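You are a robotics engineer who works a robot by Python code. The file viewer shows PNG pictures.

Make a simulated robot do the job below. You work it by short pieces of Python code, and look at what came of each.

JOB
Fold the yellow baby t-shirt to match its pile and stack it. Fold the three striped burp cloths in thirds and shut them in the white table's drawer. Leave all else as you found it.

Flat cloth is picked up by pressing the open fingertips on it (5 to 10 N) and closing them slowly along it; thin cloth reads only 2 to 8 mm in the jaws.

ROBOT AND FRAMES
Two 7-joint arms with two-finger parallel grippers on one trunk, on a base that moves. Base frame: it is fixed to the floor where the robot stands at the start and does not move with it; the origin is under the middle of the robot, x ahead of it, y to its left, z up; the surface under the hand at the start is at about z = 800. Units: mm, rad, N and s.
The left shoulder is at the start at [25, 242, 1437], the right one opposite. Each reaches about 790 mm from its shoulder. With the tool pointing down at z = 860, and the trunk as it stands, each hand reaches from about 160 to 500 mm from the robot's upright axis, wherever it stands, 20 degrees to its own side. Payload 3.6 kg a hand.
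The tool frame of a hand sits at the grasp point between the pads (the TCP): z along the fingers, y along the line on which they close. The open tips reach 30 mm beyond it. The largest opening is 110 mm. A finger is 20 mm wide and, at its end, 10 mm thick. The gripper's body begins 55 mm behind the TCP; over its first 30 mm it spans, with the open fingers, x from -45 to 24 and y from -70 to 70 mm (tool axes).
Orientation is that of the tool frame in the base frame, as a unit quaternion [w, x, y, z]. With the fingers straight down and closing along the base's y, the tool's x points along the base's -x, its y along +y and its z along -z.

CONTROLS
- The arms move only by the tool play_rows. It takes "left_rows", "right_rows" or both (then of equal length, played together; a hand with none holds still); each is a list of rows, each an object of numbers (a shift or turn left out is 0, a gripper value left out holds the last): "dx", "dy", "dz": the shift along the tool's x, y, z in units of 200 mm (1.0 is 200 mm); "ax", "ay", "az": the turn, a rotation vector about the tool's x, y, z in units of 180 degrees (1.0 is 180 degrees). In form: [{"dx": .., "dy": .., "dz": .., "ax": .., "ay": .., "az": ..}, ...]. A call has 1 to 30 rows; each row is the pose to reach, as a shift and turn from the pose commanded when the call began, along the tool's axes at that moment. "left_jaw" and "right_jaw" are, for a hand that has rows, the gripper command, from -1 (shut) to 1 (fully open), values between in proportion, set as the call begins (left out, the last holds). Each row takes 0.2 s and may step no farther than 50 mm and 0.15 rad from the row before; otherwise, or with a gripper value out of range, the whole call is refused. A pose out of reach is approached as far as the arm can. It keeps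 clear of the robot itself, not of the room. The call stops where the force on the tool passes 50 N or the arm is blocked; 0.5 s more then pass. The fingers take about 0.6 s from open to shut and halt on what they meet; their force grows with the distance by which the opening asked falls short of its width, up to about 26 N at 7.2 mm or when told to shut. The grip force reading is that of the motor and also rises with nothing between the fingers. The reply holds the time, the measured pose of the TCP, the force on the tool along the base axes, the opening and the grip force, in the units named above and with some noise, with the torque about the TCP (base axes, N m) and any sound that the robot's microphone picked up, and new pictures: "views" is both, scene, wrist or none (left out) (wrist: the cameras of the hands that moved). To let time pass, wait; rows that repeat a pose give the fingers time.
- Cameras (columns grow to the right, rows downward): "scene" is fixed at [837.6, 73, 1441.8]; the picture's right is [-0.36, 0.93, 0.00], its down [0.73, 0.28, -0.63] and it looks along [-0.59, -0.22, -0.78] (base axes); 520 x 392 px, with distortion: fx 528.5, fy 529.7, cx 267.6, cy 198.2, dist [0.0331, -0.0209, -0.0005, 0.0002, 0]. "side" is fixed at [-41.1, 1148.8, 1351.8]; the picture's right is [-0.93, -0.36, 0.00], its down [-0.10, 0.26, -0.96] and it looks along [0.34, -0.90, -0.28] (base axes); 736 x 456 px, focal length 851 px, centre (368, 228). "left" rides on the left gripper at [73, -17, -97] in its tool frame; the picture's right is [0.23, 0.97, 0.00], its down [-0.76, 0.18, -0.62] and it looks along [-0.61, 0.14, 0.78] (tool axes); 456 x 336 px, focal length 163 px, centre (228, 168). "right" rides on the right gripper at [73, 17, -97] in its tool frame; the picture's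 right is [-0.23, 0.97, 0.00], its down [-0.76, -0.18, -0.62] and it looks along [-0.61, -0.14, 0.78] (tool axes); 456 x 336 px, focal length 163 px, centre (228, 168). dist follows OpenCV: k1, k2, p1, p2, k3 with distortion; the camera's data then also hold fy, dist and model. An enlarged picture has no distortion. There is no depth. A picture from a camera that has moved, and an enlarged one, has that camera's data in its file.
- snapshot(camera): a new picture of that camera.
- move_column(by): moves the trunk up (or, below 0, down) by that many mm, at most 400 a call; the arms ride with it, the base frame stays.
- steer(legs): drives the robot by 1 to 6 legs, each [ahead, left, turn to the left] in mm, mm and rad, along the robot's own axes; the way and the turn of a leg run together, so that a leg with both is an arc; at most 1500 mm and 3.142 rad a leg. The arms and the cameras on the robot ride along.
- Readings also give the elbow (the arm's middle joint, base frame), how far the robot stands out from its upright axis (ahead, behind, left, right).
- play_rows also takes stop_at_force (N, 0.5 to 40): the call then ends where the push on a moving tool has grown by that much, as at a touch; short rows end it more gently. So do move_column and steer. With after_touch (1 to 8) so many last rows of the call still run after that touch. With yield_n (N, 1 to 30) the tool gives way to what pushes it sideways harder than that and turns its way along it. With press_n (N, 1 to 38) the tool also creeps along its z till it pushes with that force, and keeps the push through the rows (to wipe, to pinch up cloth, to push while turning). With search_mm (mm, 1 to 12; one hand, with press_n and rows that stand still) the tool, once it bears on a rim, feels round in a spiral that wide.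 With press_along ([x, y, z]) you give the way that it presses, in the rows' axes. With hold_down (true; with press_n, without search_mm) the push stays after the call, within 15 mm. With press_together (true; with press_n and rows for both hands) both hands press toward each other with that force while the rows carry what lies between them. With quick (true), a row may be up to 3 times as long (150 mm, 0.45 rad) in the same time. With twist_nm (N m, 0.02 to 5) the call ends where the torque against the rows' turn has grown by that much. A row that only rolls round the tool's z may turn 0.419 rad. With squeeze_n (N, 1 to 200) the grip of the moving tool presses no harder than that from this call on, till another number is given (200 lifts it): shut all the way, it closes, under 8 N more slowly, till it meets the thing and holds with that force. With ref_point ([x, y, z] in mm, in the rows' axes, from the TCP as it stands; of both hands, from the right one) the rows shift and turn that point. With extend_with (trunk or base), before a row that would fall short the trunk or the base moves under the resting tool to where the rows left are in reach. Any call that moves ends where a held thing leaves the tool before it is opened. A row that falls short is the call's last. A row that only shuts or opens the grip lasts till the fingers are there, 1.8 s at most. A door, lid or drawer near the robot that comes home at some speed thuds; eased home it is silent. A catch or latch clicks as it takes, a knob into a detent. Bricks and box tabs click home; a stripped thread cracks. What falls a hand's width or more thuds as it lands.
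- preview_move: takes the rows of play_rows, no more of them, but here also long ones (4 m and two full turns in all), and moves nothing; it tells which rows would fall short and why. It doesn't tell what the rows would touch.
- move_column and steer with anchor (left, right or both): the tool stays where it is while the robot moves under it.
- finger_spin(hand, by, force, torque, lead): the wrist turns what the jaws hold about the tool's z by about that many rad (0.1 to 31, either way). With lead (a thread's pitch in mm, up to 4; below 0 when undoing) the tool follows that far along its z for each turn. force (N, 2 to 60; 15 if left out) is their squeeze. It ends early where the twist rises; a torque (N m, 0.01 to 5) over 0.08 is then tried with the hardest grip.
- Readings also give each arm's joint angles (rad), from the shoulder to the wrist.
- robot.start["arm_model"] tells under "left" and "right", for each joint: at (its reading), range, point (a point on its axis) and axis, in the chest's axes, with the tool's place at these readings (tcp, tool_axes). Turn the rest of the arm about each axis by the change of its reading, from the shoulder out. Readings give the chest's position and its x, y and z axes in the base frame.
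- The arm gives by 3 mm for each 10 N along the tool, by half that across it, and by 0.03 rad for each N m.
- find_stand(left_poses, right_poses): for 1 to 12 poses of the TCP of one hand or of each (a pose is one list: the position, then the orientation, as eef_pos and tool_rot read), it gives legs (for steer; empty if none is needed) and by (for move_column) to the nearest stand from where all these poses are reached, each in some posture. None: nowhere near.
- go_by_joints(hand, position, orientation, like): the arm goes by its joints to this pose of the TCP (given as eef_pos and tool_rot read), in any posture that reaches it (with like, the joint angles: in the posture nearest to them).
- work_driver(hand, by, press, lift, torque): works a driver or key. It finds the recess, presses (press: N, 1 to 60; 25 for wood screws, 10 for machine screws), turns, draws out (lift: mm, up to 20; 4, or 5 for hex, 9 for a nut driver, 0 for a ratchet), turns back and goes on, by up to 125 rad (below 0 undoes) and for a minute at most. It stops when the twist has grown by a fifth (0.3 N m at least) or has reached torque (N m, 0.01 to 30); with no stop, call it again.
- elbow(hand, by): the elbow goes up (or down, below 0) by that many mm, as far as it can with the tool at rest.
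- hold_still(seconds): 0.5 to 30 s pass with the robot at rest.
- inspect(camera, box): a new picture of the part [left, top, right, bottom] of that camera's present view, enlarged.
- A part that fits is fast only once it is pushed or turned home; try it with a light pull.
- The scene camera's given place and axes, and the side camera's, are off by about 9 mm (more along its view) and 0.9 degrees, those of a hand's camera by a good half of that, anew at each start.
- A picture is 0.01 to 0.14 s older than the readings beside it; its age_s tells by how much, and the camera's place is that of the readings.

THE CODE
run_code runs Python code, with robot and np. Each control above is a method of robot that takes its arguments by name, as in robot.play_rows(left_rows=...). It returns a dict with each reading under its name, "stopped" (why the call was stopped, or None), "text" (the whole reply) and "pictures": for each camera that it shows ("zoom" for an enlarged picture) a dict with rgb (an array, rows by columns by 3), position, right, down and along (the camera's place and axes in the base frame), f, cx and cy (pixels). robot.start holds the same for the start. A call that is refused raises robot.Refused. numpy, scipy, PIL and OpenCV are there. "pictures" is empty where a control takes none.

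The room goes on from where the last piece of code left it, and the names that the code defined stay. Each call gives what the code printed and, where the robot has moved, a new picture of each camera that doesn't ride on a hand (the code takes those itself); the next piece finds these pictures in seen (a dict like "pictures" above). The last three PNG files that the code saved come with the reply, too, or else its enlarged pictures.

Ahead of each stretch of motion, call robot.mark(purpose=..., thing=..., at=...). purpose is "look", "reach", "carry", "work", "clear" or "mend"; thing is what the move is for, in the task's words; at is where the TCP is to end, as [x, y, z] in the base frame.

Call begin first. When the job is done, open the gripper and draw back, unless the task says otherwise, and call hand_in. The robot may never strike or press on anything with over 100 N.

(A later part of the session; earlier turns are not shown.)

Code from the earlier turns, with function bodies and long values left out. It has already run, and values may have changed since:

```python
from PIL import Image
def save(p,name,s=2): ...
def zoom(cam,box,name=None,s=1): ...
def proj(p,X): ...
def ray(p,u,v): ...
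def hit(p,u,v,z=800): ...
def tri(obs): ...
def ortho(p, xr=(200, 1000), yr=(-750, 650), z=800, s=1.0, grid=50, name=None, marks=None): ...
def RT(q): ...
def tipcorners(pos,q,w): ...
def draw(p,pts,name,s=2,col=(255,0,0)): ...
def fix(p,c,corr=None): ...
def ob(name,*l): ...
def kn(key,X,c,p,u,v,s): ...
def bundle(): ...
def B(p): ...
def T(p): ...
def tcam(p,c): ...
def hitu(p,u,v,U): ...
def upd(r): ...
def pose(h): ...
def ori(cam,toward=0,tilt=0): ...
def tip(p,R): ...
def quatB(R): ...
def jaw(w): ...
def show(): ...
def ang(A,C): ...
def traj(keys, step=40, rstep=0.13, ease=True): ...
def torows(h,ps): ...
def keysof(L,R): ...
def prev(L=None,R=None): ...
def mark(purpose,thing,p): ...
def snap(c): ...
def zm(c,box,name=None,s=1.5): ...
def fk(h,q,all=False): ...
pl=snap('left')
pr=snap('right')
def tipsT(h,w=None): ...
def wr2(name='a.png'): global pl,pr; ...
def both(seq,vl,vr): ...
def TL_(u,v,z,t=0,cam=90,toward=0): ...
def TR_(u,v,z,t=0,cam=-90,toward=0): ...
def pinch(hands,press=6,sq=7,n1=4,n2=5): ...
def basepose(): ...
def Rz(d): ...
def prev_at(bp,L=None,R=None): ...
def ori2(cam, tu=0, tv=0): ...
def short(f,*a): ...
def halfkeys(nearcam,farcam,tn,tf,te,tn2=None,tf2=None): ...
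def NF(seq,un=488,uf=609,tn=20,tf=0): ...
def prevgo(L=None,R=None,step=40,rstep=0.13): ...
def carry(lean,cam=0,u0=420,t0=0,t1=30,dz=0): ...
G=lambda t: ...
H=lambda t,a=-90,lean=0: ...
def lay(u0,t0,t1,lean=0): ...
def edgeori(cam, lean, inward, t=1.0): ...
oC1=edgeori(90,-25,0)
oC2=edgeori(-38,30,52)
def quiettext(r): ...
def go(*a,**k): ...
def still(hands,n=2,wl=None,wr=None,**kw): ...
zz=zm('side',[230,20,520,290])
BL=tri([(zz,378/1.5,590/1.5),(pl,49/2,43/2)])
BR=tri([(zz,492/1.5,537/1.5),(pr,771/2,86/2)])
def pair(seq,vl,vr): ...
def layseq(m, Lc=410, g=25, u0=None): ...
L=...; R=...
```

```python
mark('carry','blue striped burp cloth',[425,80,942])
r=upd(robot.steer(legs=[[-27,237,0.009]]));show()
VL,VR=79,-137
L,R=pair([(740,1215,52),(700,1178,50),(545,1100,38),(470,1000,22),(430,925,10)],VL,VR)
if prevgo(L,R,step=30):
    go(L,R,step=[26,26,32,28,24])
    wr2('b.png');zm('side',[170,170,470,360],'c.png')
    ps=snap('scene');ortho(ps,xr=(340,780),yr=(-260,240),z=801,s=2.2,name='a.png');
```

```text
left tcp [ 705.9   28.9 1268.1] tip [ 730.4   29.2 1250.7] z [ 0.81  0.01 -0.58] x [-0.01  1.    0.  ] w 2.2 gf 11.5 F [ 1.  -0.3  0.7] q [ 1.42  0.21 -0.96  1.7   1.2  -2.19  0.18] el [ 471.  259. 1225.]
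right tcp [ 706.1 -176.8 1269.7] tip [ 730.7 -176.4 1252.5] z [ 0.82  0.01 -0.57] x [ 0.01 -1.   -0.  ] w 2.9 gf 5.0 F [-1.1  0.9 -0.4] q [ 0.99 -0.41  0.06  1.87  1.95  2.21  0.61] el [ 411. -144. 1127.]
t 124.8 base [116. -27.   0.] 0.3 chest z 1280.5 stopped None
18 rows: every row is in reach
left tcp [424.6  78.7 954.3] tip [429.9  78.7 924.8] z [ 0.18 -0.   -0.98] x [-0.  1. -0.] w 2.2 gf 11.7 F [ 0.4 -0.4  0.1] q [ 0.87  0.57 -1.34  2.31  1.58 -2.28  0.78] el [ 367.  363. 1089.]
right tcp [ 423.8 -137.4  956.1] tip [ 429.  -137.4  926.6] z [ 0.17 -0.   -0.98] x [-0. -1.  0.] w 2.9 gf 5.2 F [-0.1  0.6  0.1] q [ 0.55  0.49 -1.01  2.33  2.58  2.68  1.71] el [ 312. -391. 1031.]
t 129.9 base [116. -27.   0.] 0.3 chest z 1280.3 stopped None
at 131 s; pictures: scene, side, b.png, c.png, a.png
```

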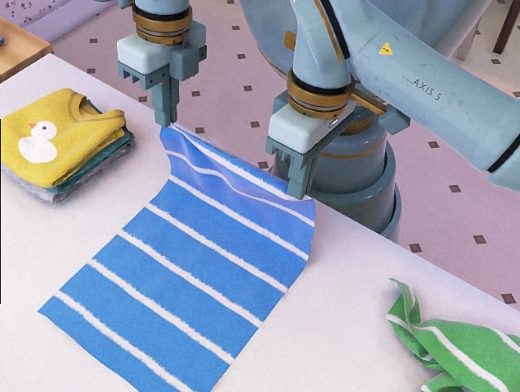

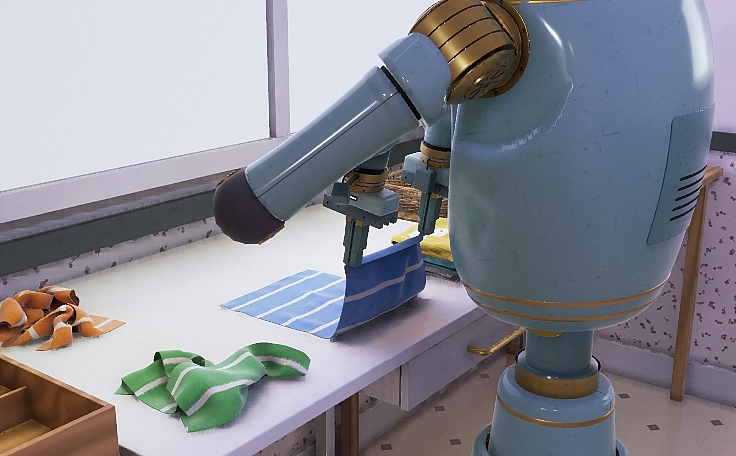

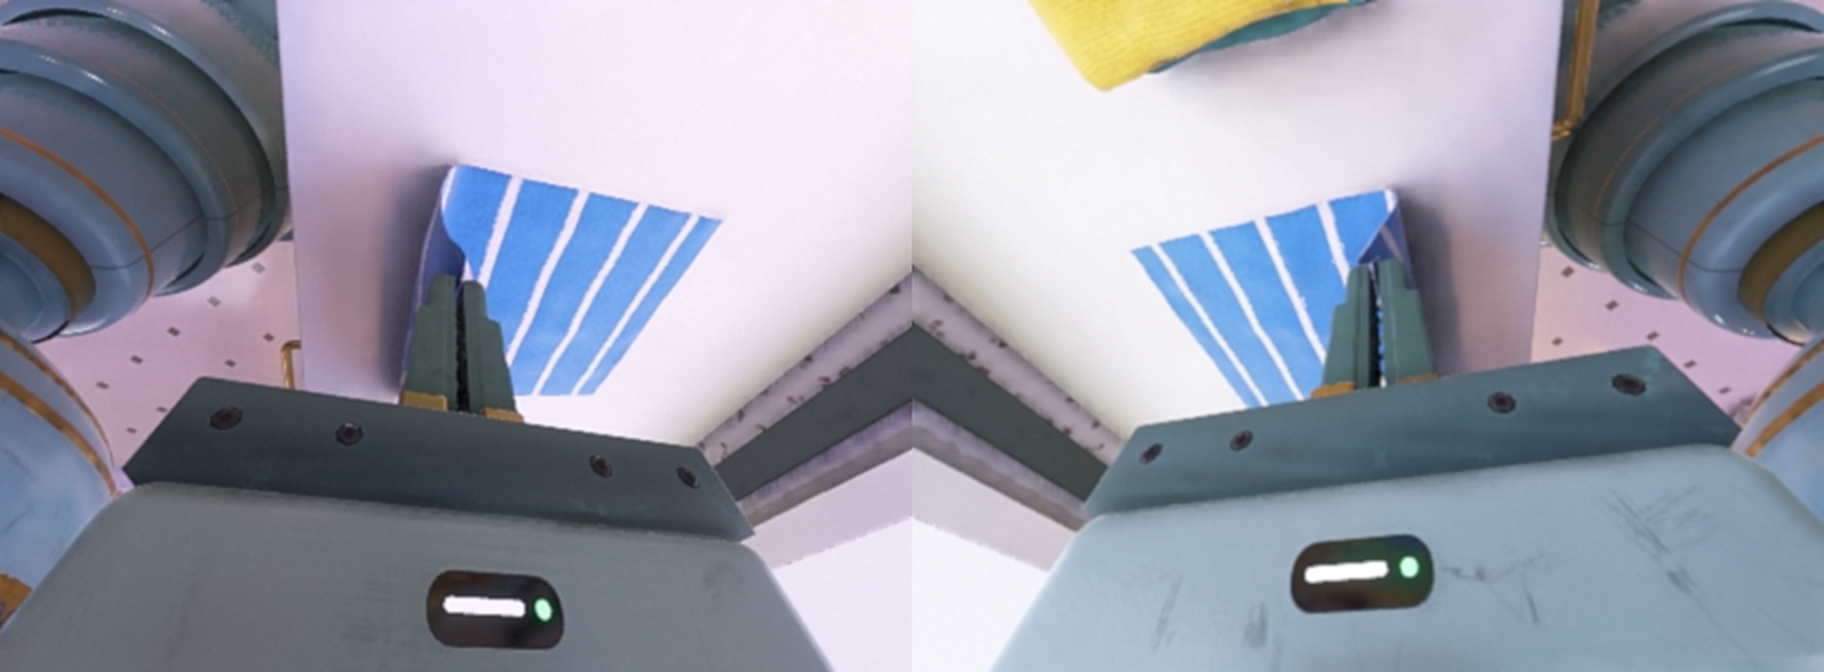

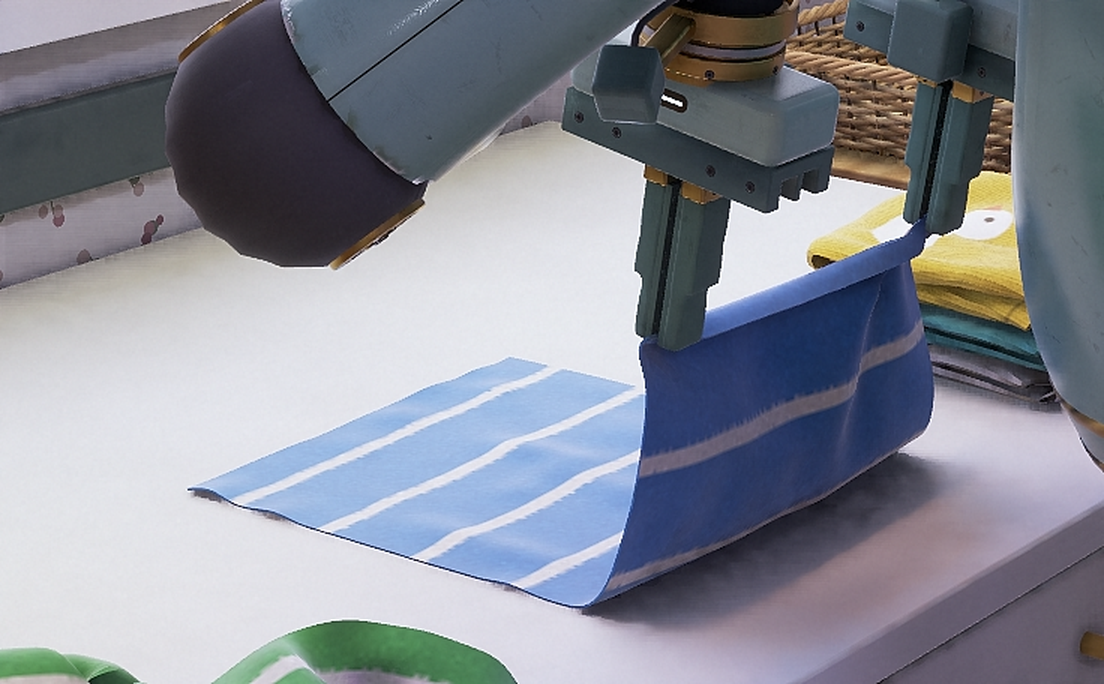

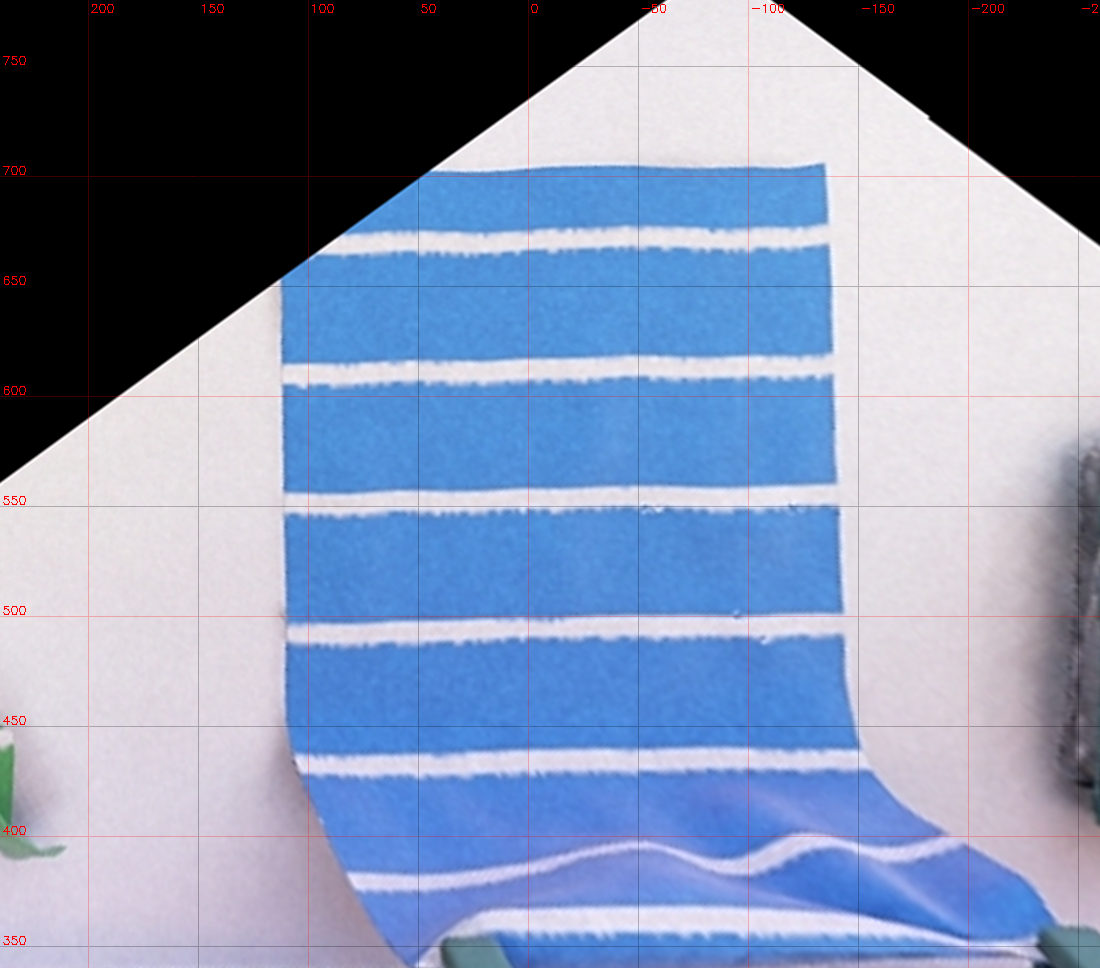

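```python
mark('work','blue striped burp cloth',[548,82,836])
VL,VR=83,-135
L,R=pair([(445,915,0),(482,885,-14),(514,843,-28),(530,812,-36)],VL,VR)
if prevgo(L,R,step=22):
    go(L,R,step=22)
    wr2('b.png');zm('side',[200,220,450,360],'c.png')
    ps=snap('scene');ortho(ps,xr=(340,780),yr=(-260,240),z=805,s=2.2,name='a.png');
```

```text
10 rows: every row is in reach
left tcp [547.9  82.2 836.8] tip [530.2  82.3 812.6] z [-0.59  0.   -0.81] x [0. 1. 0.] w 2.2 gf 11.8 F [-0.5 -0.8  1.2] q [ 0.99  0.04 -1.13  0.65  2.01 -2.27 -0.2 ] el [ 419.  205. 1097.]
right tcp [ 548.7 -134.3  838.4] tip [ 531.  -134.2  814.2] z [-0.59  0.   -0.81] x [ 0. -1. -0.] w 2.9 gf 5.3 F [-0.1  0.8  0.2] q [ 0.84 -0.04 -0.6   0.68  2.74  2.57  0.96] el [ 400. -236. 1072.]
t 133.2 base [116. -27.   0.] 0.3 chest z 1280.2 stopped None
at 133 s; pictures: scene, side, b.png, c.png, a.png
```

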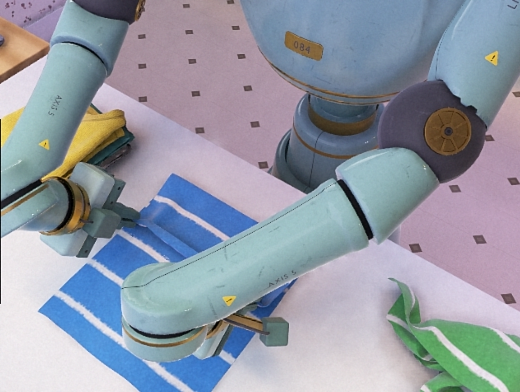

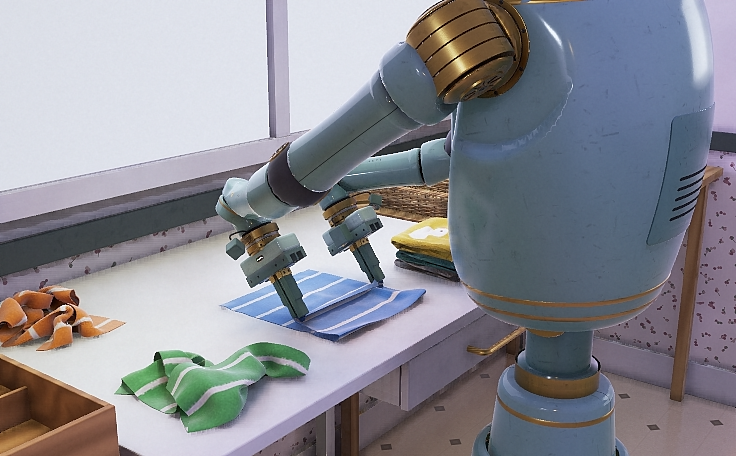

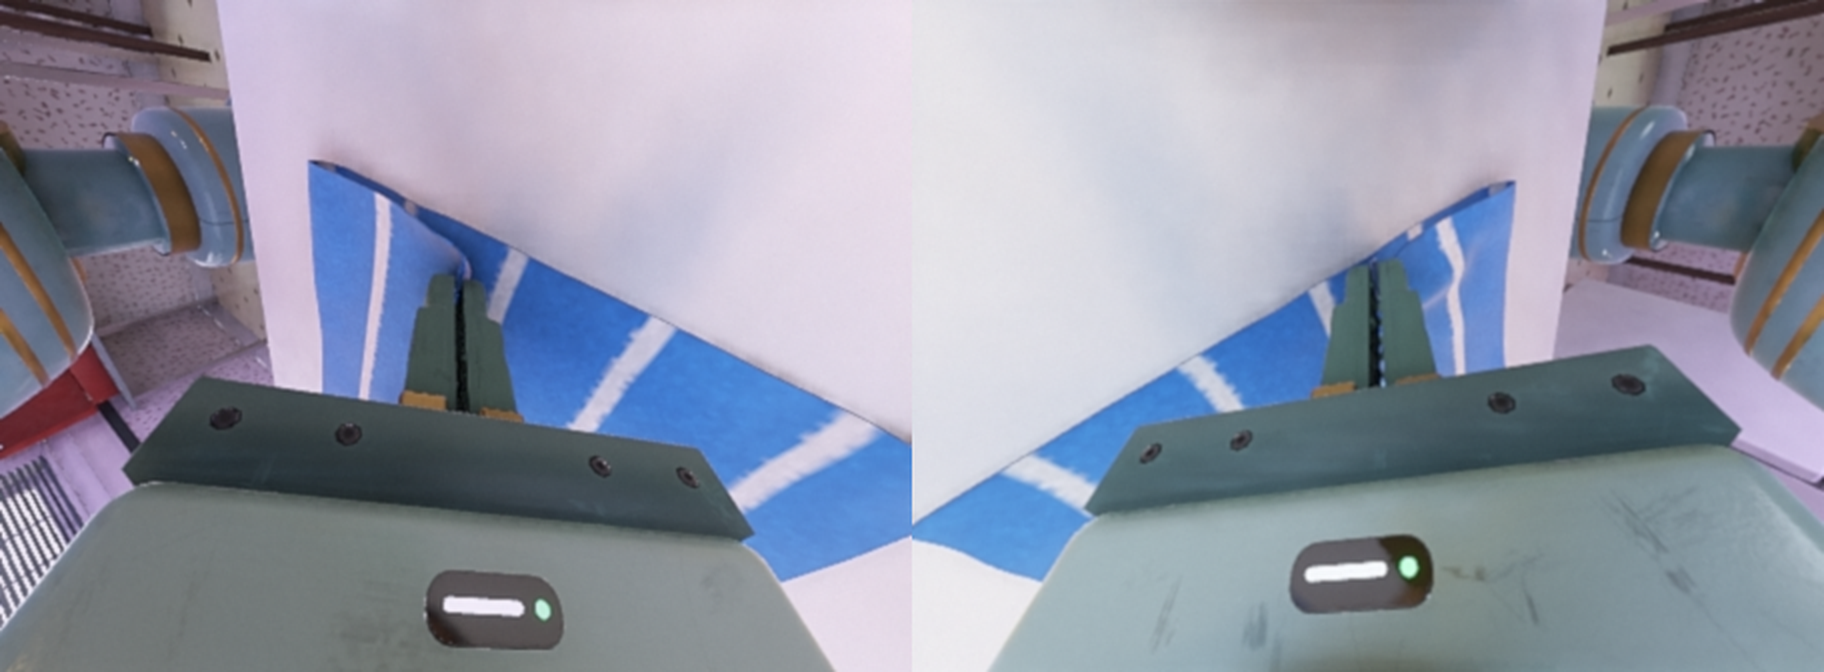

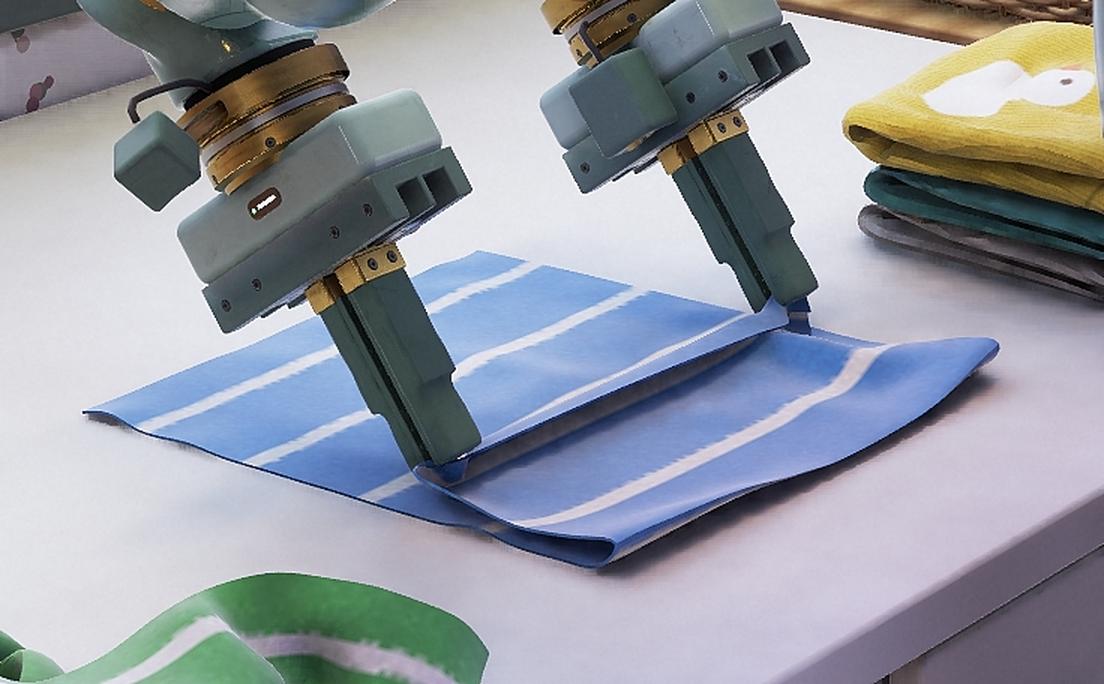

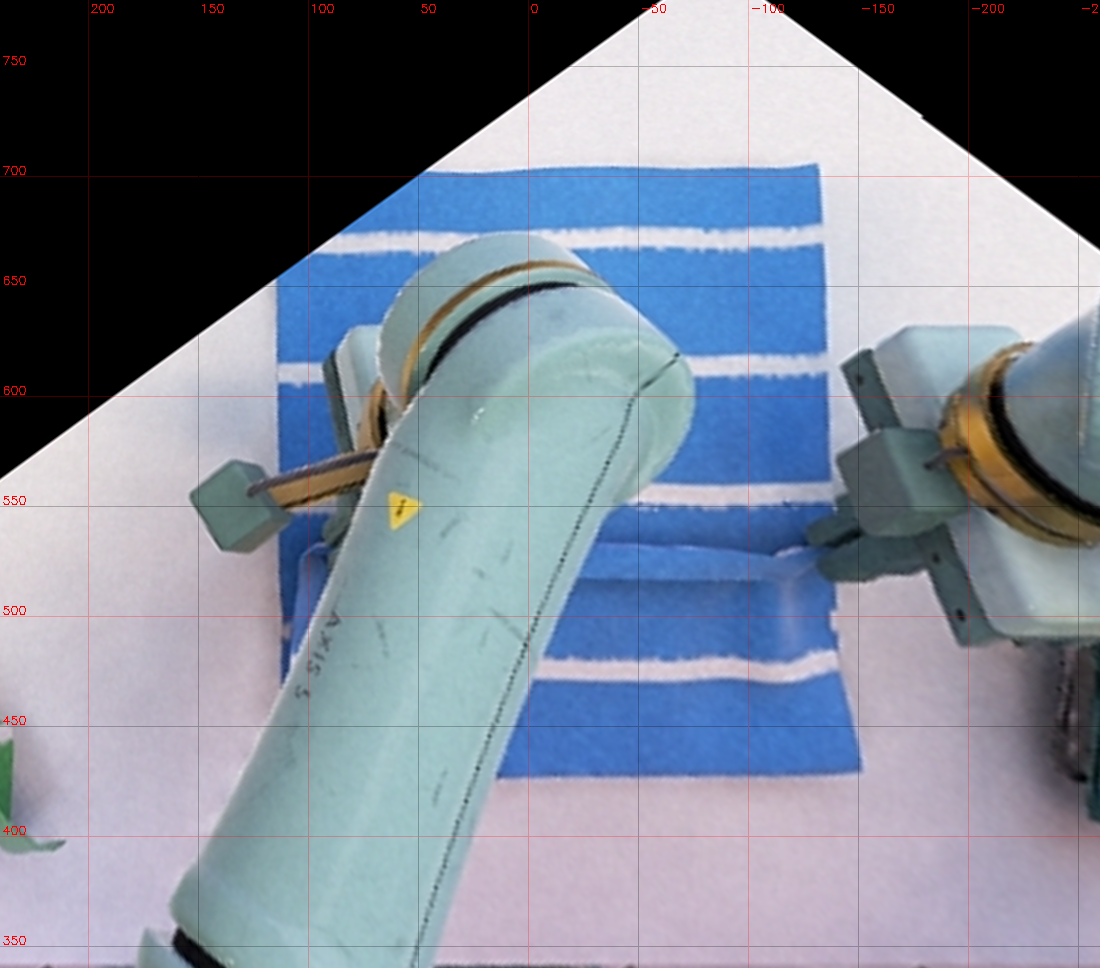

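```python
mark('clear','blue striped burp cloth',[575,82,845])
L,R=pair([(531,816,-30),(532,815,-22)],VL,VR)
go(L,R,wl=24,wr=24,step=5,rstep=0.1)
wr2('b.png');zm('side',[200,220,450,360],'c.png');
```

```text
left tcp [542.5  83.3 842.5] tip [531.2  83.3 814.7] z [-0.38 -0.   -0.93] x [ 0.  1. -0.] w 24.1 gf 0.1 F [-0.1  0.3  0.1] q [ 0.9   0.25 -1.15  1.16  1.83 -2.11 -0.06] el [ 399.  269. 1077.]
right tcp [ 543.1 -135.2  845.3] tip [ 532.1 -135.2  817.4] z [-0.37 -0.   -0.93] x [-0. -1.  0.] w 23.8 gf 0.0 F [ 0.1  0.  -0.1] q [ 0.64  0.05 -0.56  1.18  2.59  2.6   1.05] el [ 354. -265. 1028.]
t 134.5 base [116. -27.   0.] 0.3 chest z 1280.6 stopped None
at 134 s; pictures: scene, side, b.png, c.png
```

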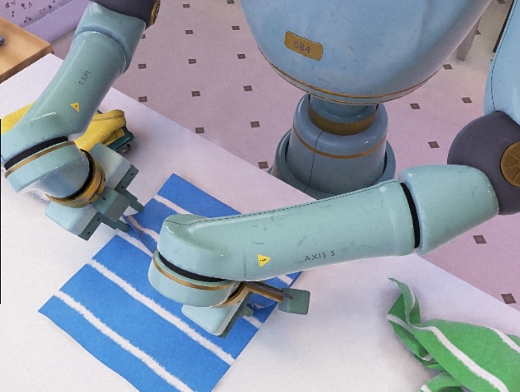

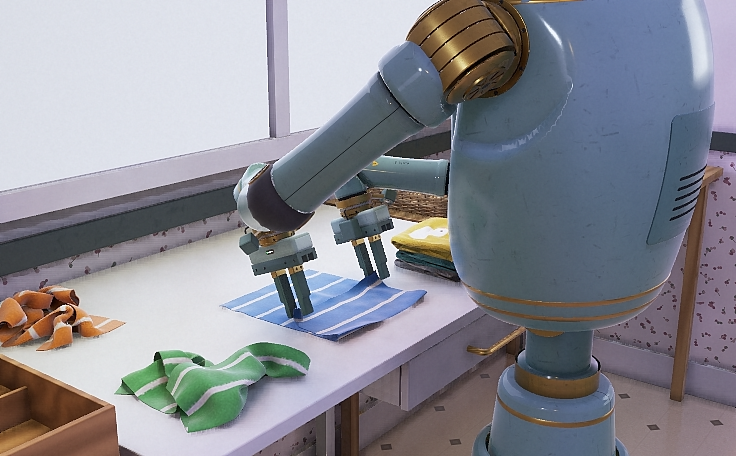

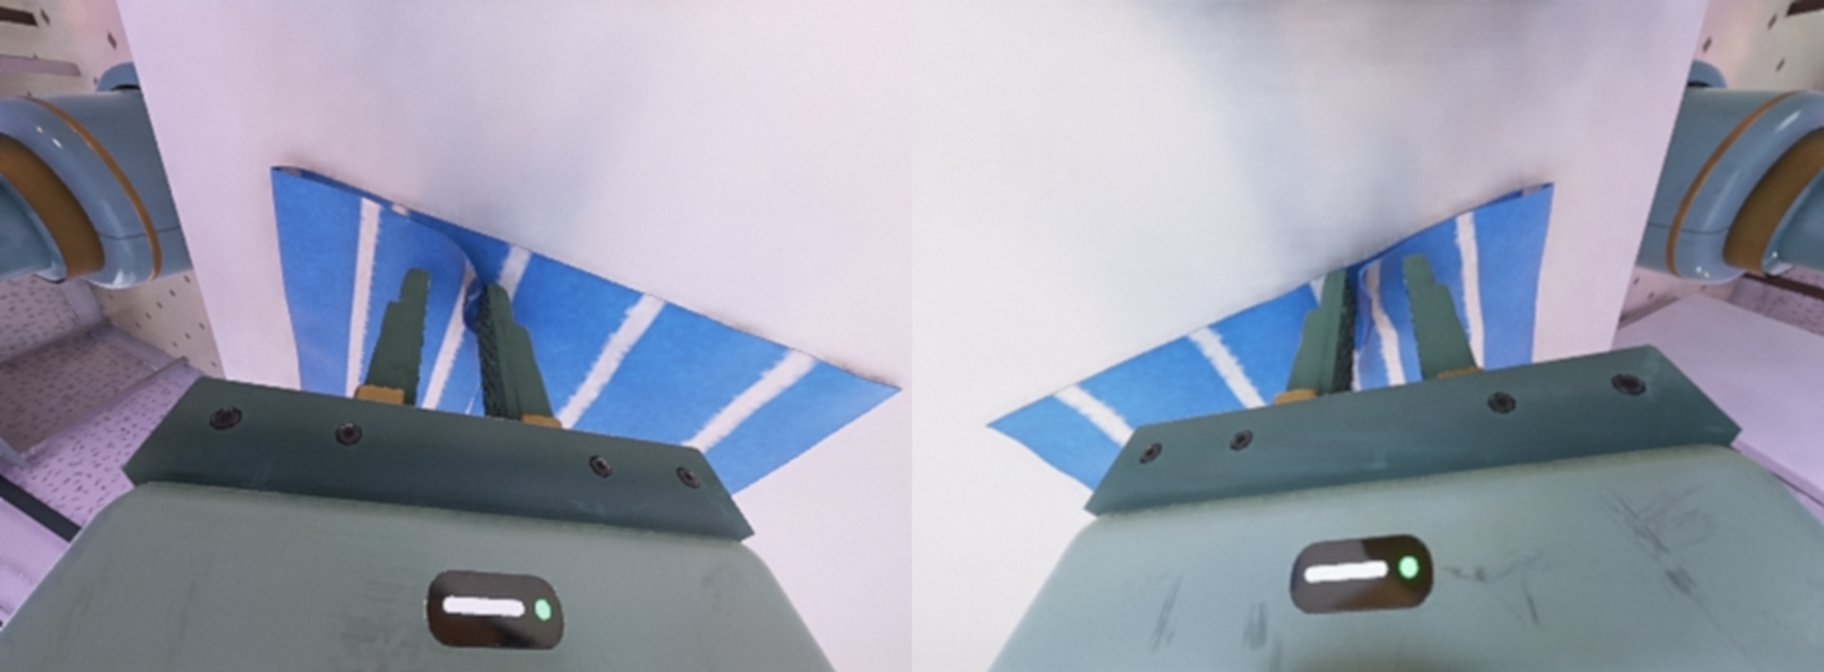

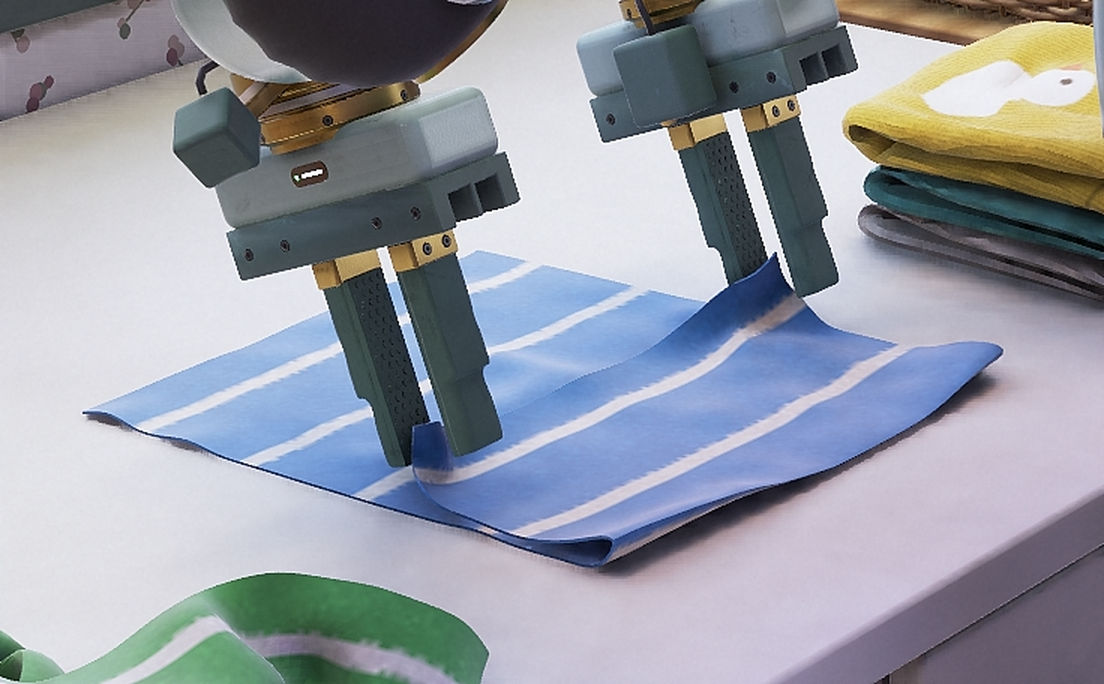

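```python
mark('reach','blue striped burp cloth',[688,95,836])
L=[TL_(562,84,818,-12),TL_(620,90,850,-4),TL_(688,95,868,-1)];R=[TR_(562,-133,818,-12),TR_(622,-125,850,-4),TR_(693,-117,868,-1)]
if prevgo(L,R,step=26):
    go(L,R,wl=28,wr=28,step=[15,28,30],quiet=True)
    r=upd(robot.move_column(by=-52));show()
    wr2('b.png');zm('side',[200,220,450,360],'c.png')
    a=ortho(pl,xr=(620,760),yr=(20,160),z=802,s=4.5,marks=tipsT('left'))
    b=ortho(pr,xr=(620,760),yr=(-190,-50),z=803,s=4.5,marks=tipsT('right'))
    Image.fromarray(np.hstack([a,b])).save('a.png')
```

```text
8 rows: every row is in reach
left tcp [689.   95.3 846.5] tip [688.5  95.3 816.5] z [-0.02 -0.   -1.  ] x [ 0.  1. -0.] w 28.1 gf 0.1 F [ 0.1 -0.2 -0.1] q [ 1.01  0.1  -0.8   0.94  1.32 -1.99 -0.37] el [ 436.  229. 1048.]
right tcp [ 693.7 -116.8  847.8] tip [ 693.1 -117.   817.8] z [-0.02 -0.   -1.  ] x [-0. -1.  0.] w 27.7 gf 0.1 F [-0.1 -0.  -0.1] q [ 0.93 -0.41  0.3   0.85  1.97  2.01  0.97] el [ 410. -149. 1049.]
t 137.8 base [116. -27.   0.] 0.3 chest z 1228.1 stopped None
at 138 s; pictures: scene, side, b.png, c.png, a.png
```

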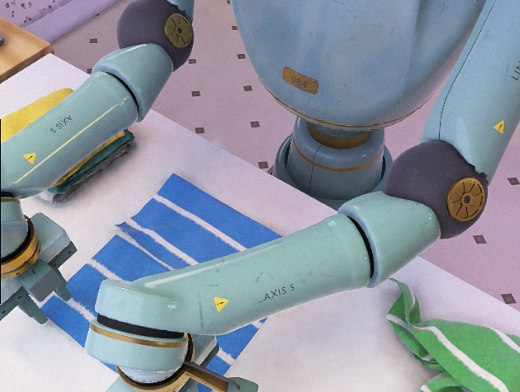

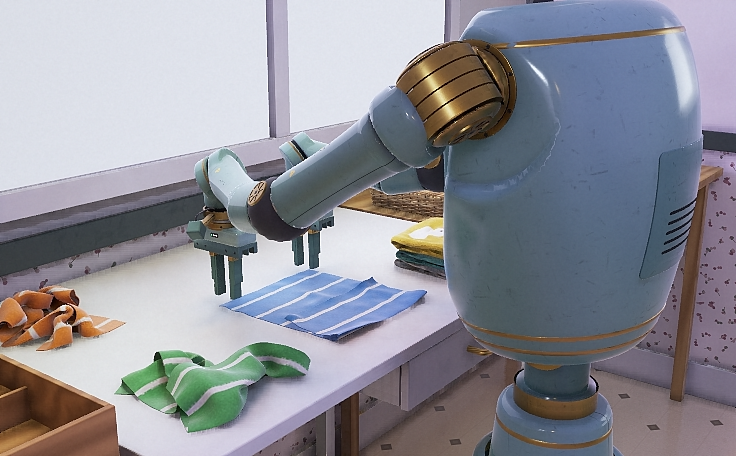

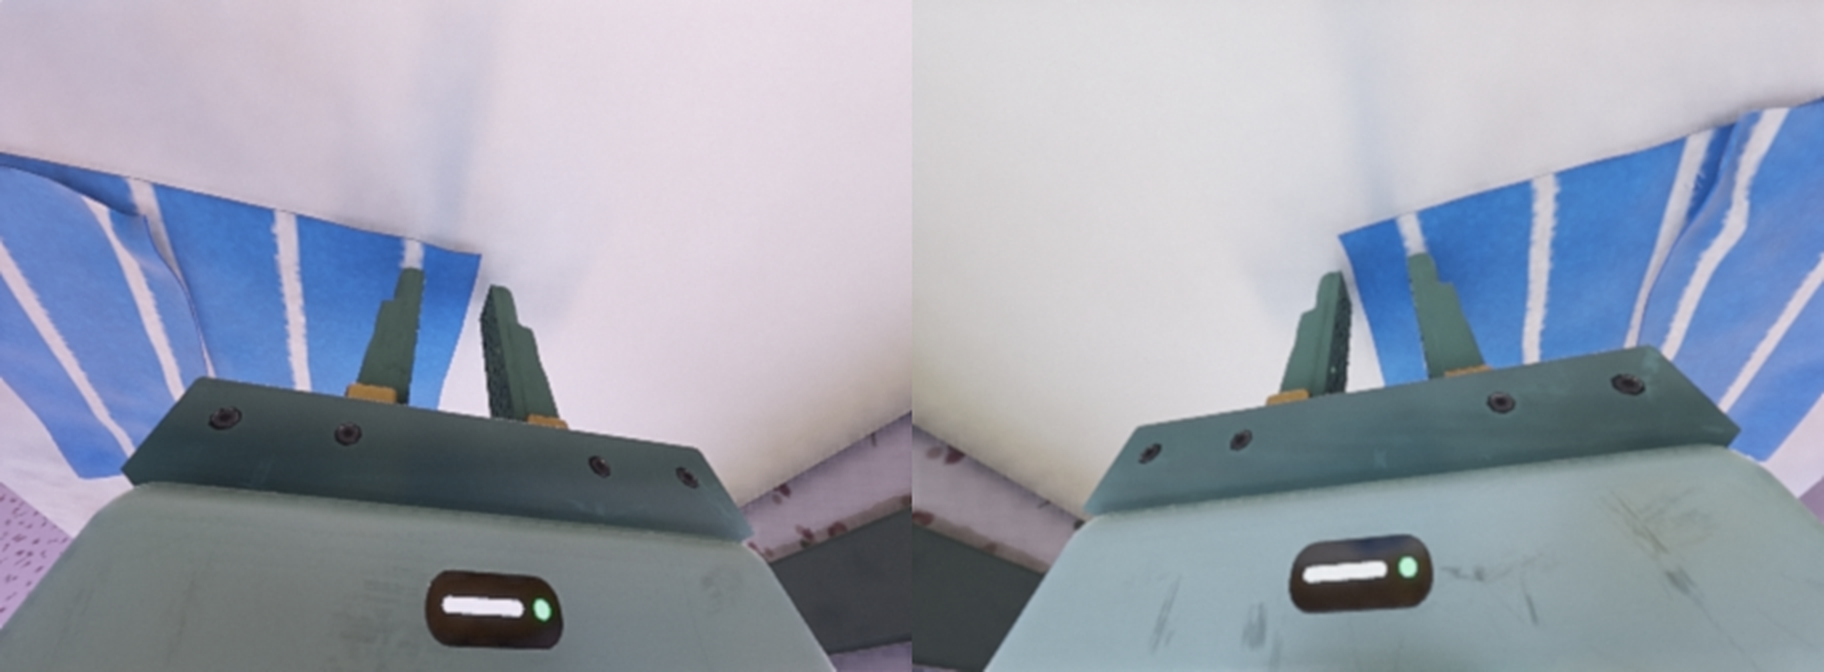

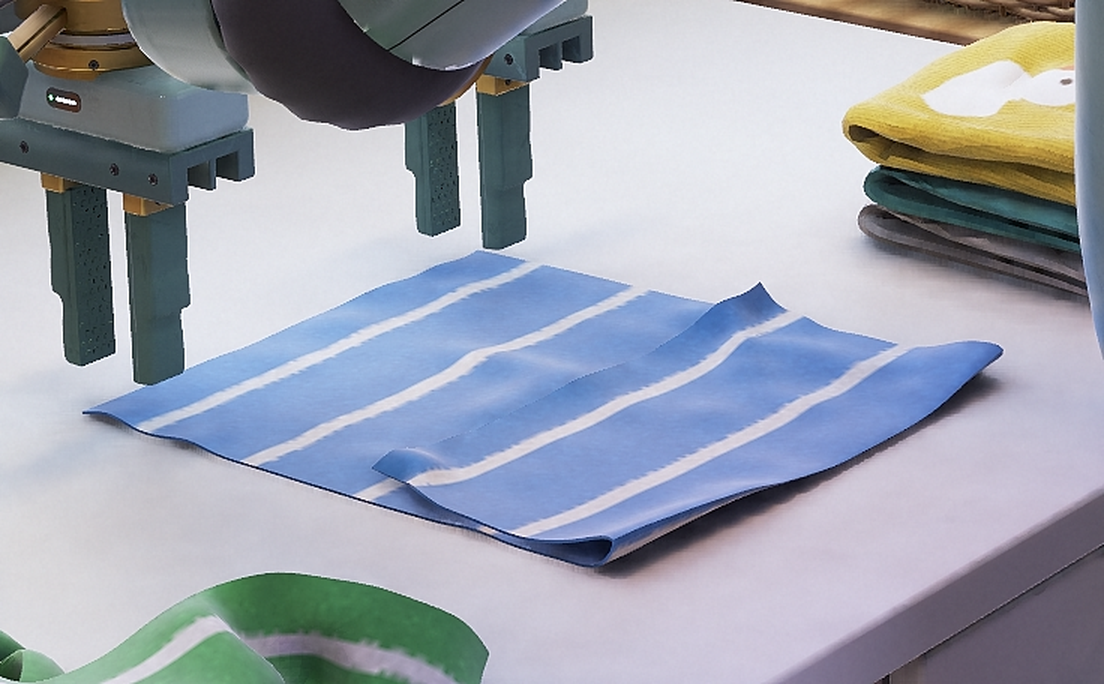

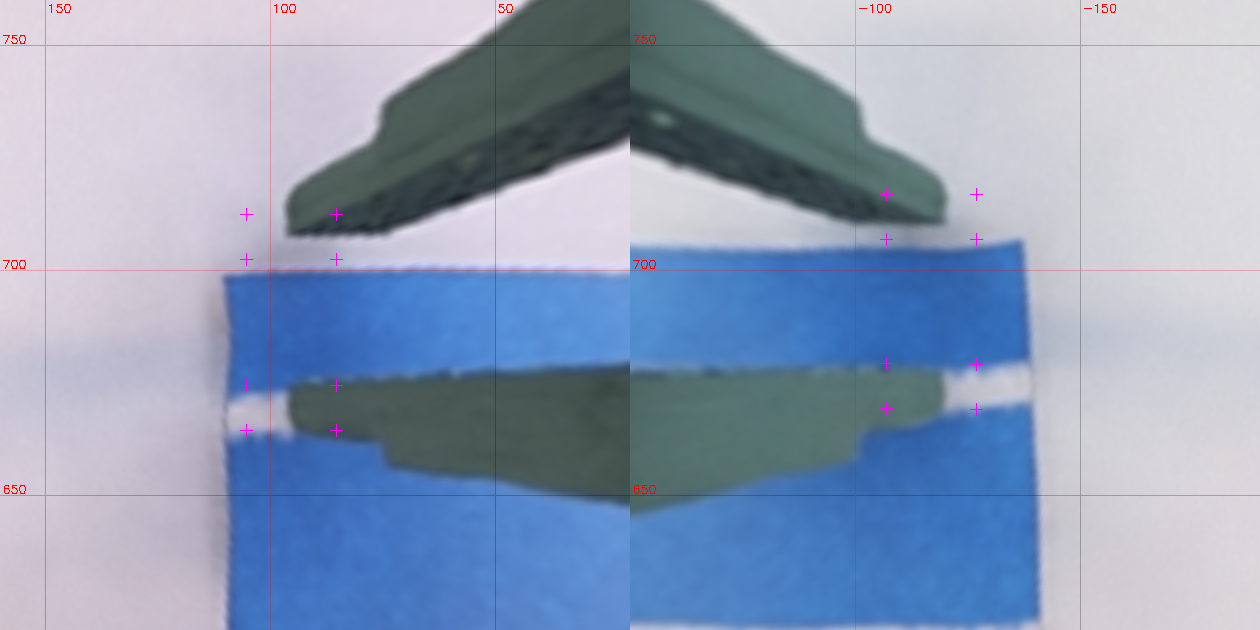

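```python
mark('work','blue striped burp cloth',[688,94,830])
go([TL_(688,94,802,-1)],[TR_(693,-120,803,-1)],quiet=True)
pinch(['left','right'],press=6,n1=3,n2=3)
wr2('b.png')
ps=snap('scene');ortho(ps,xr=(340,780),yr=(-260,240),z=805,s=2.2,name='a.png');
```

```text
left tcp [688.4  93.  829.8] tip [687.8  93.  799.8] z [-0.02 -0.   -1.  ] x [-0.  1. -0.] w 2.5 gf 10.6 F [-0.3 -0.6  5.9] q [ 1.01  0.09 -0.82  0.88  1.28 -1.92 -0.42] el [ 435.  224. 1047.]
right tcp [ 693.8 -119.4  833.5] tip [ 693.2 -119.2  803.5] z [-0.02  0.01 -1.  ] x [ 0.   -1.   -0.01] w 2.2 gf 14.5 F [0.6 1.1 4.2] q [ 0.92 -0.37  0.25  0.81  2.07  1.96  1.02] el [ 411. -159. 1044.]
t 142.1 base [116. -27.   0.] 0.3 chest z 1228.7 stopped None
at 142 s; pictures: scene, side, b.png, a.png
```

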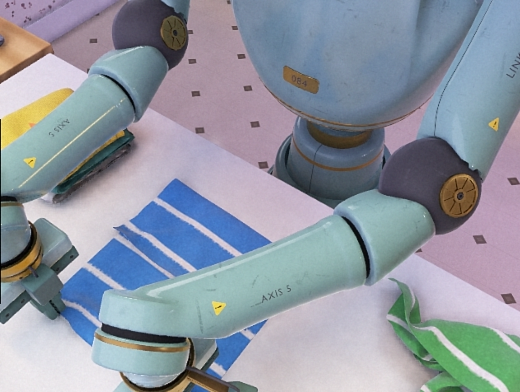

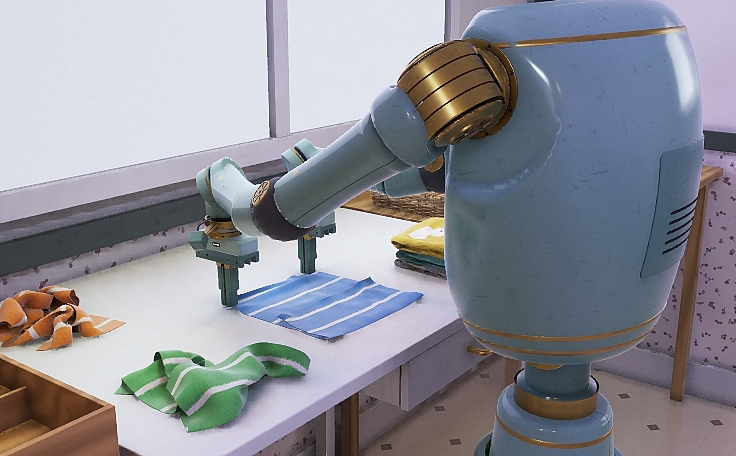

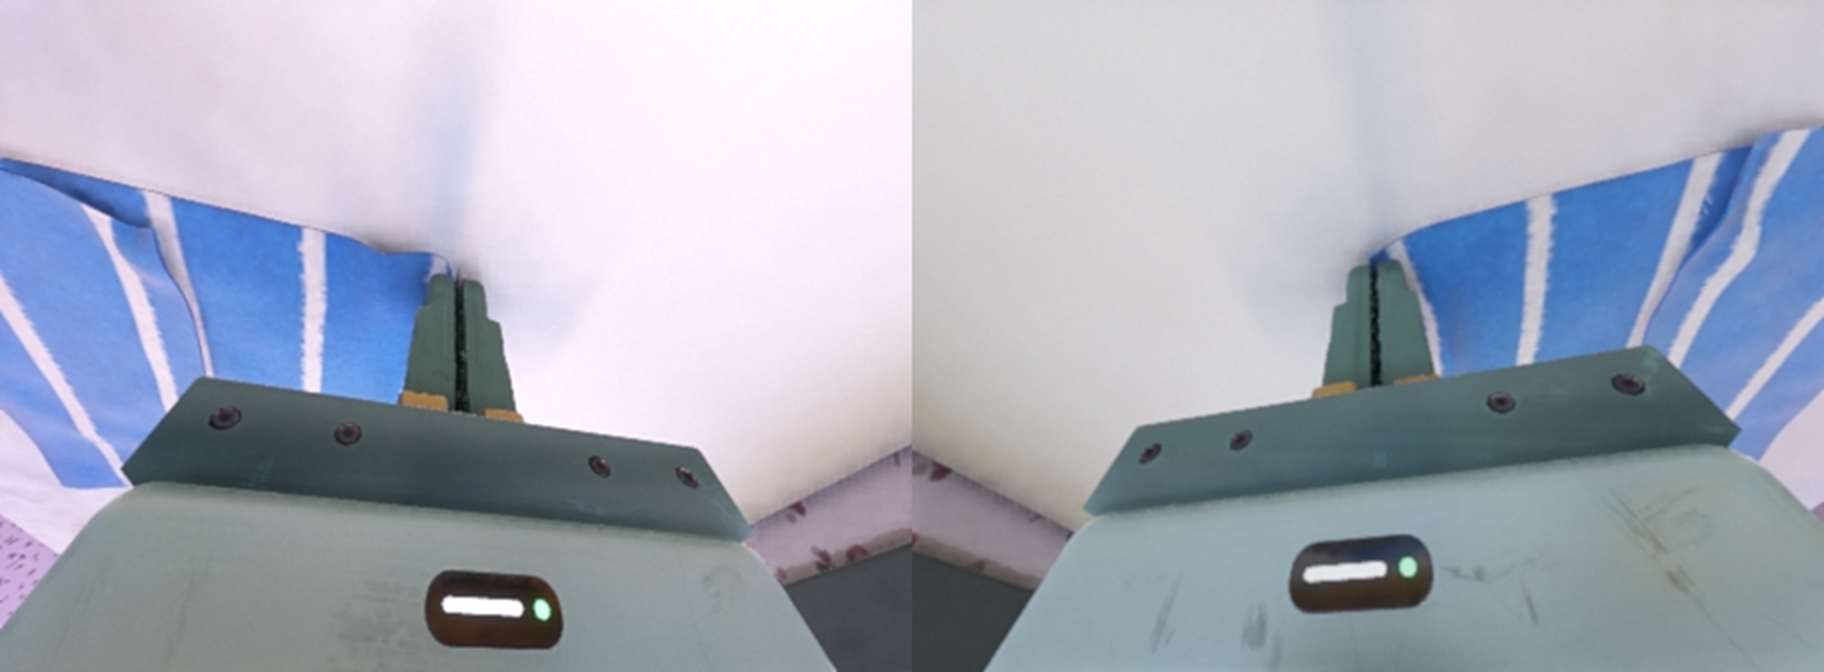

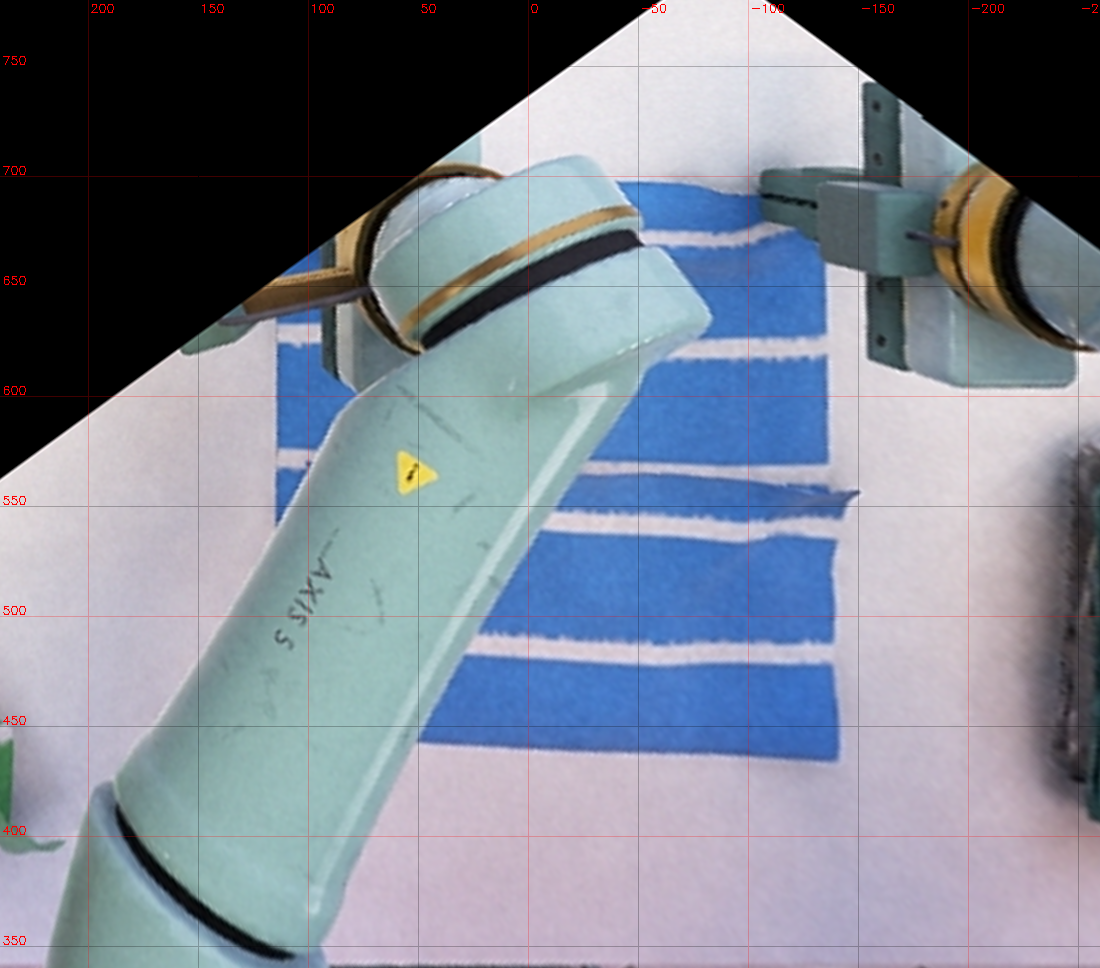

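```python
def fold2(uL0,uL1,uR0,uR1,vl,vr,zend=815,tend=30,vl1=None,vr1=None):
    out=[]
    for h,(u0,u1,v,v1) in(('L',(uL0,uL1,vl,vl if vl1 is None else vl1)),('R',(uR0,uR1,vr,vr if vr1 is None else vr1))):
        c=(u0+u1)/2;r=(u0-u1)/2;f=TL_ if h=='L' else TR_;ks=[]
        for a,k,t in[(8,1.0,0),(45,0.95,5),(90,0.92,14),(135,0.95,23),(165,0.99,tend-1)]:
            ks.append(f(c+k*r*np.cos(np.radians(a)),v+(v1-v)*a/180,801+k*r*np.sin(np.radians(a))+(zend-812)*a/180+4*(a>100),t))
        ks.append(f(u1,v1,zend,tend));out.append(ks)
    return out
L,R=fold2(688,477,693,460,94,-120)
mark('work','blue striped burp cloth',[462,94,841])
if prevgo(L,R,step=26):
    go(L,R,wl=0,wr=0,step=[14,26,28,28,24,16],squeeze_n=200)
    wr2('b.png');zm('side',[230,230,450,360],'c.png')
    ps=snap('scene');ortho(ps,xr=(340,680),yr=(-260,240),z=810,s=2.2,name='a.png');
```

```text
15 rows: every row is in reach
left tcp [461.4  94.4 838.7] tip [476.4  94.4 812.7] z [ 0.5  -0.   -0.87] x [0. 1. 0.] w 2.2 gf 9.3 F [ 0.3 -2.2  2.5] q [ 0.45  0.59 -1.18  2.23  0.68 -1.98  0.32] el [278. 368. 971.]
right tcp [ 444.2 -120.2  840.3] tip [ 459.1 -120.3  814.3] z [ 0.5  -0.   -0.87] x [ 0. -1.  0.] w 1.8 gf 13.8 F [-0.2  1.6  0. ] q [-0.04  0.22 -0.75  2.24  2.2   1.95  1.66] el [ 156. -317.  918.]
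t 145.7 base [116. -27.   0.] 0.2 chest z 1228.5 stopped None
at 146 s; pictures: scene, side, b.png, c.png, a.png
```

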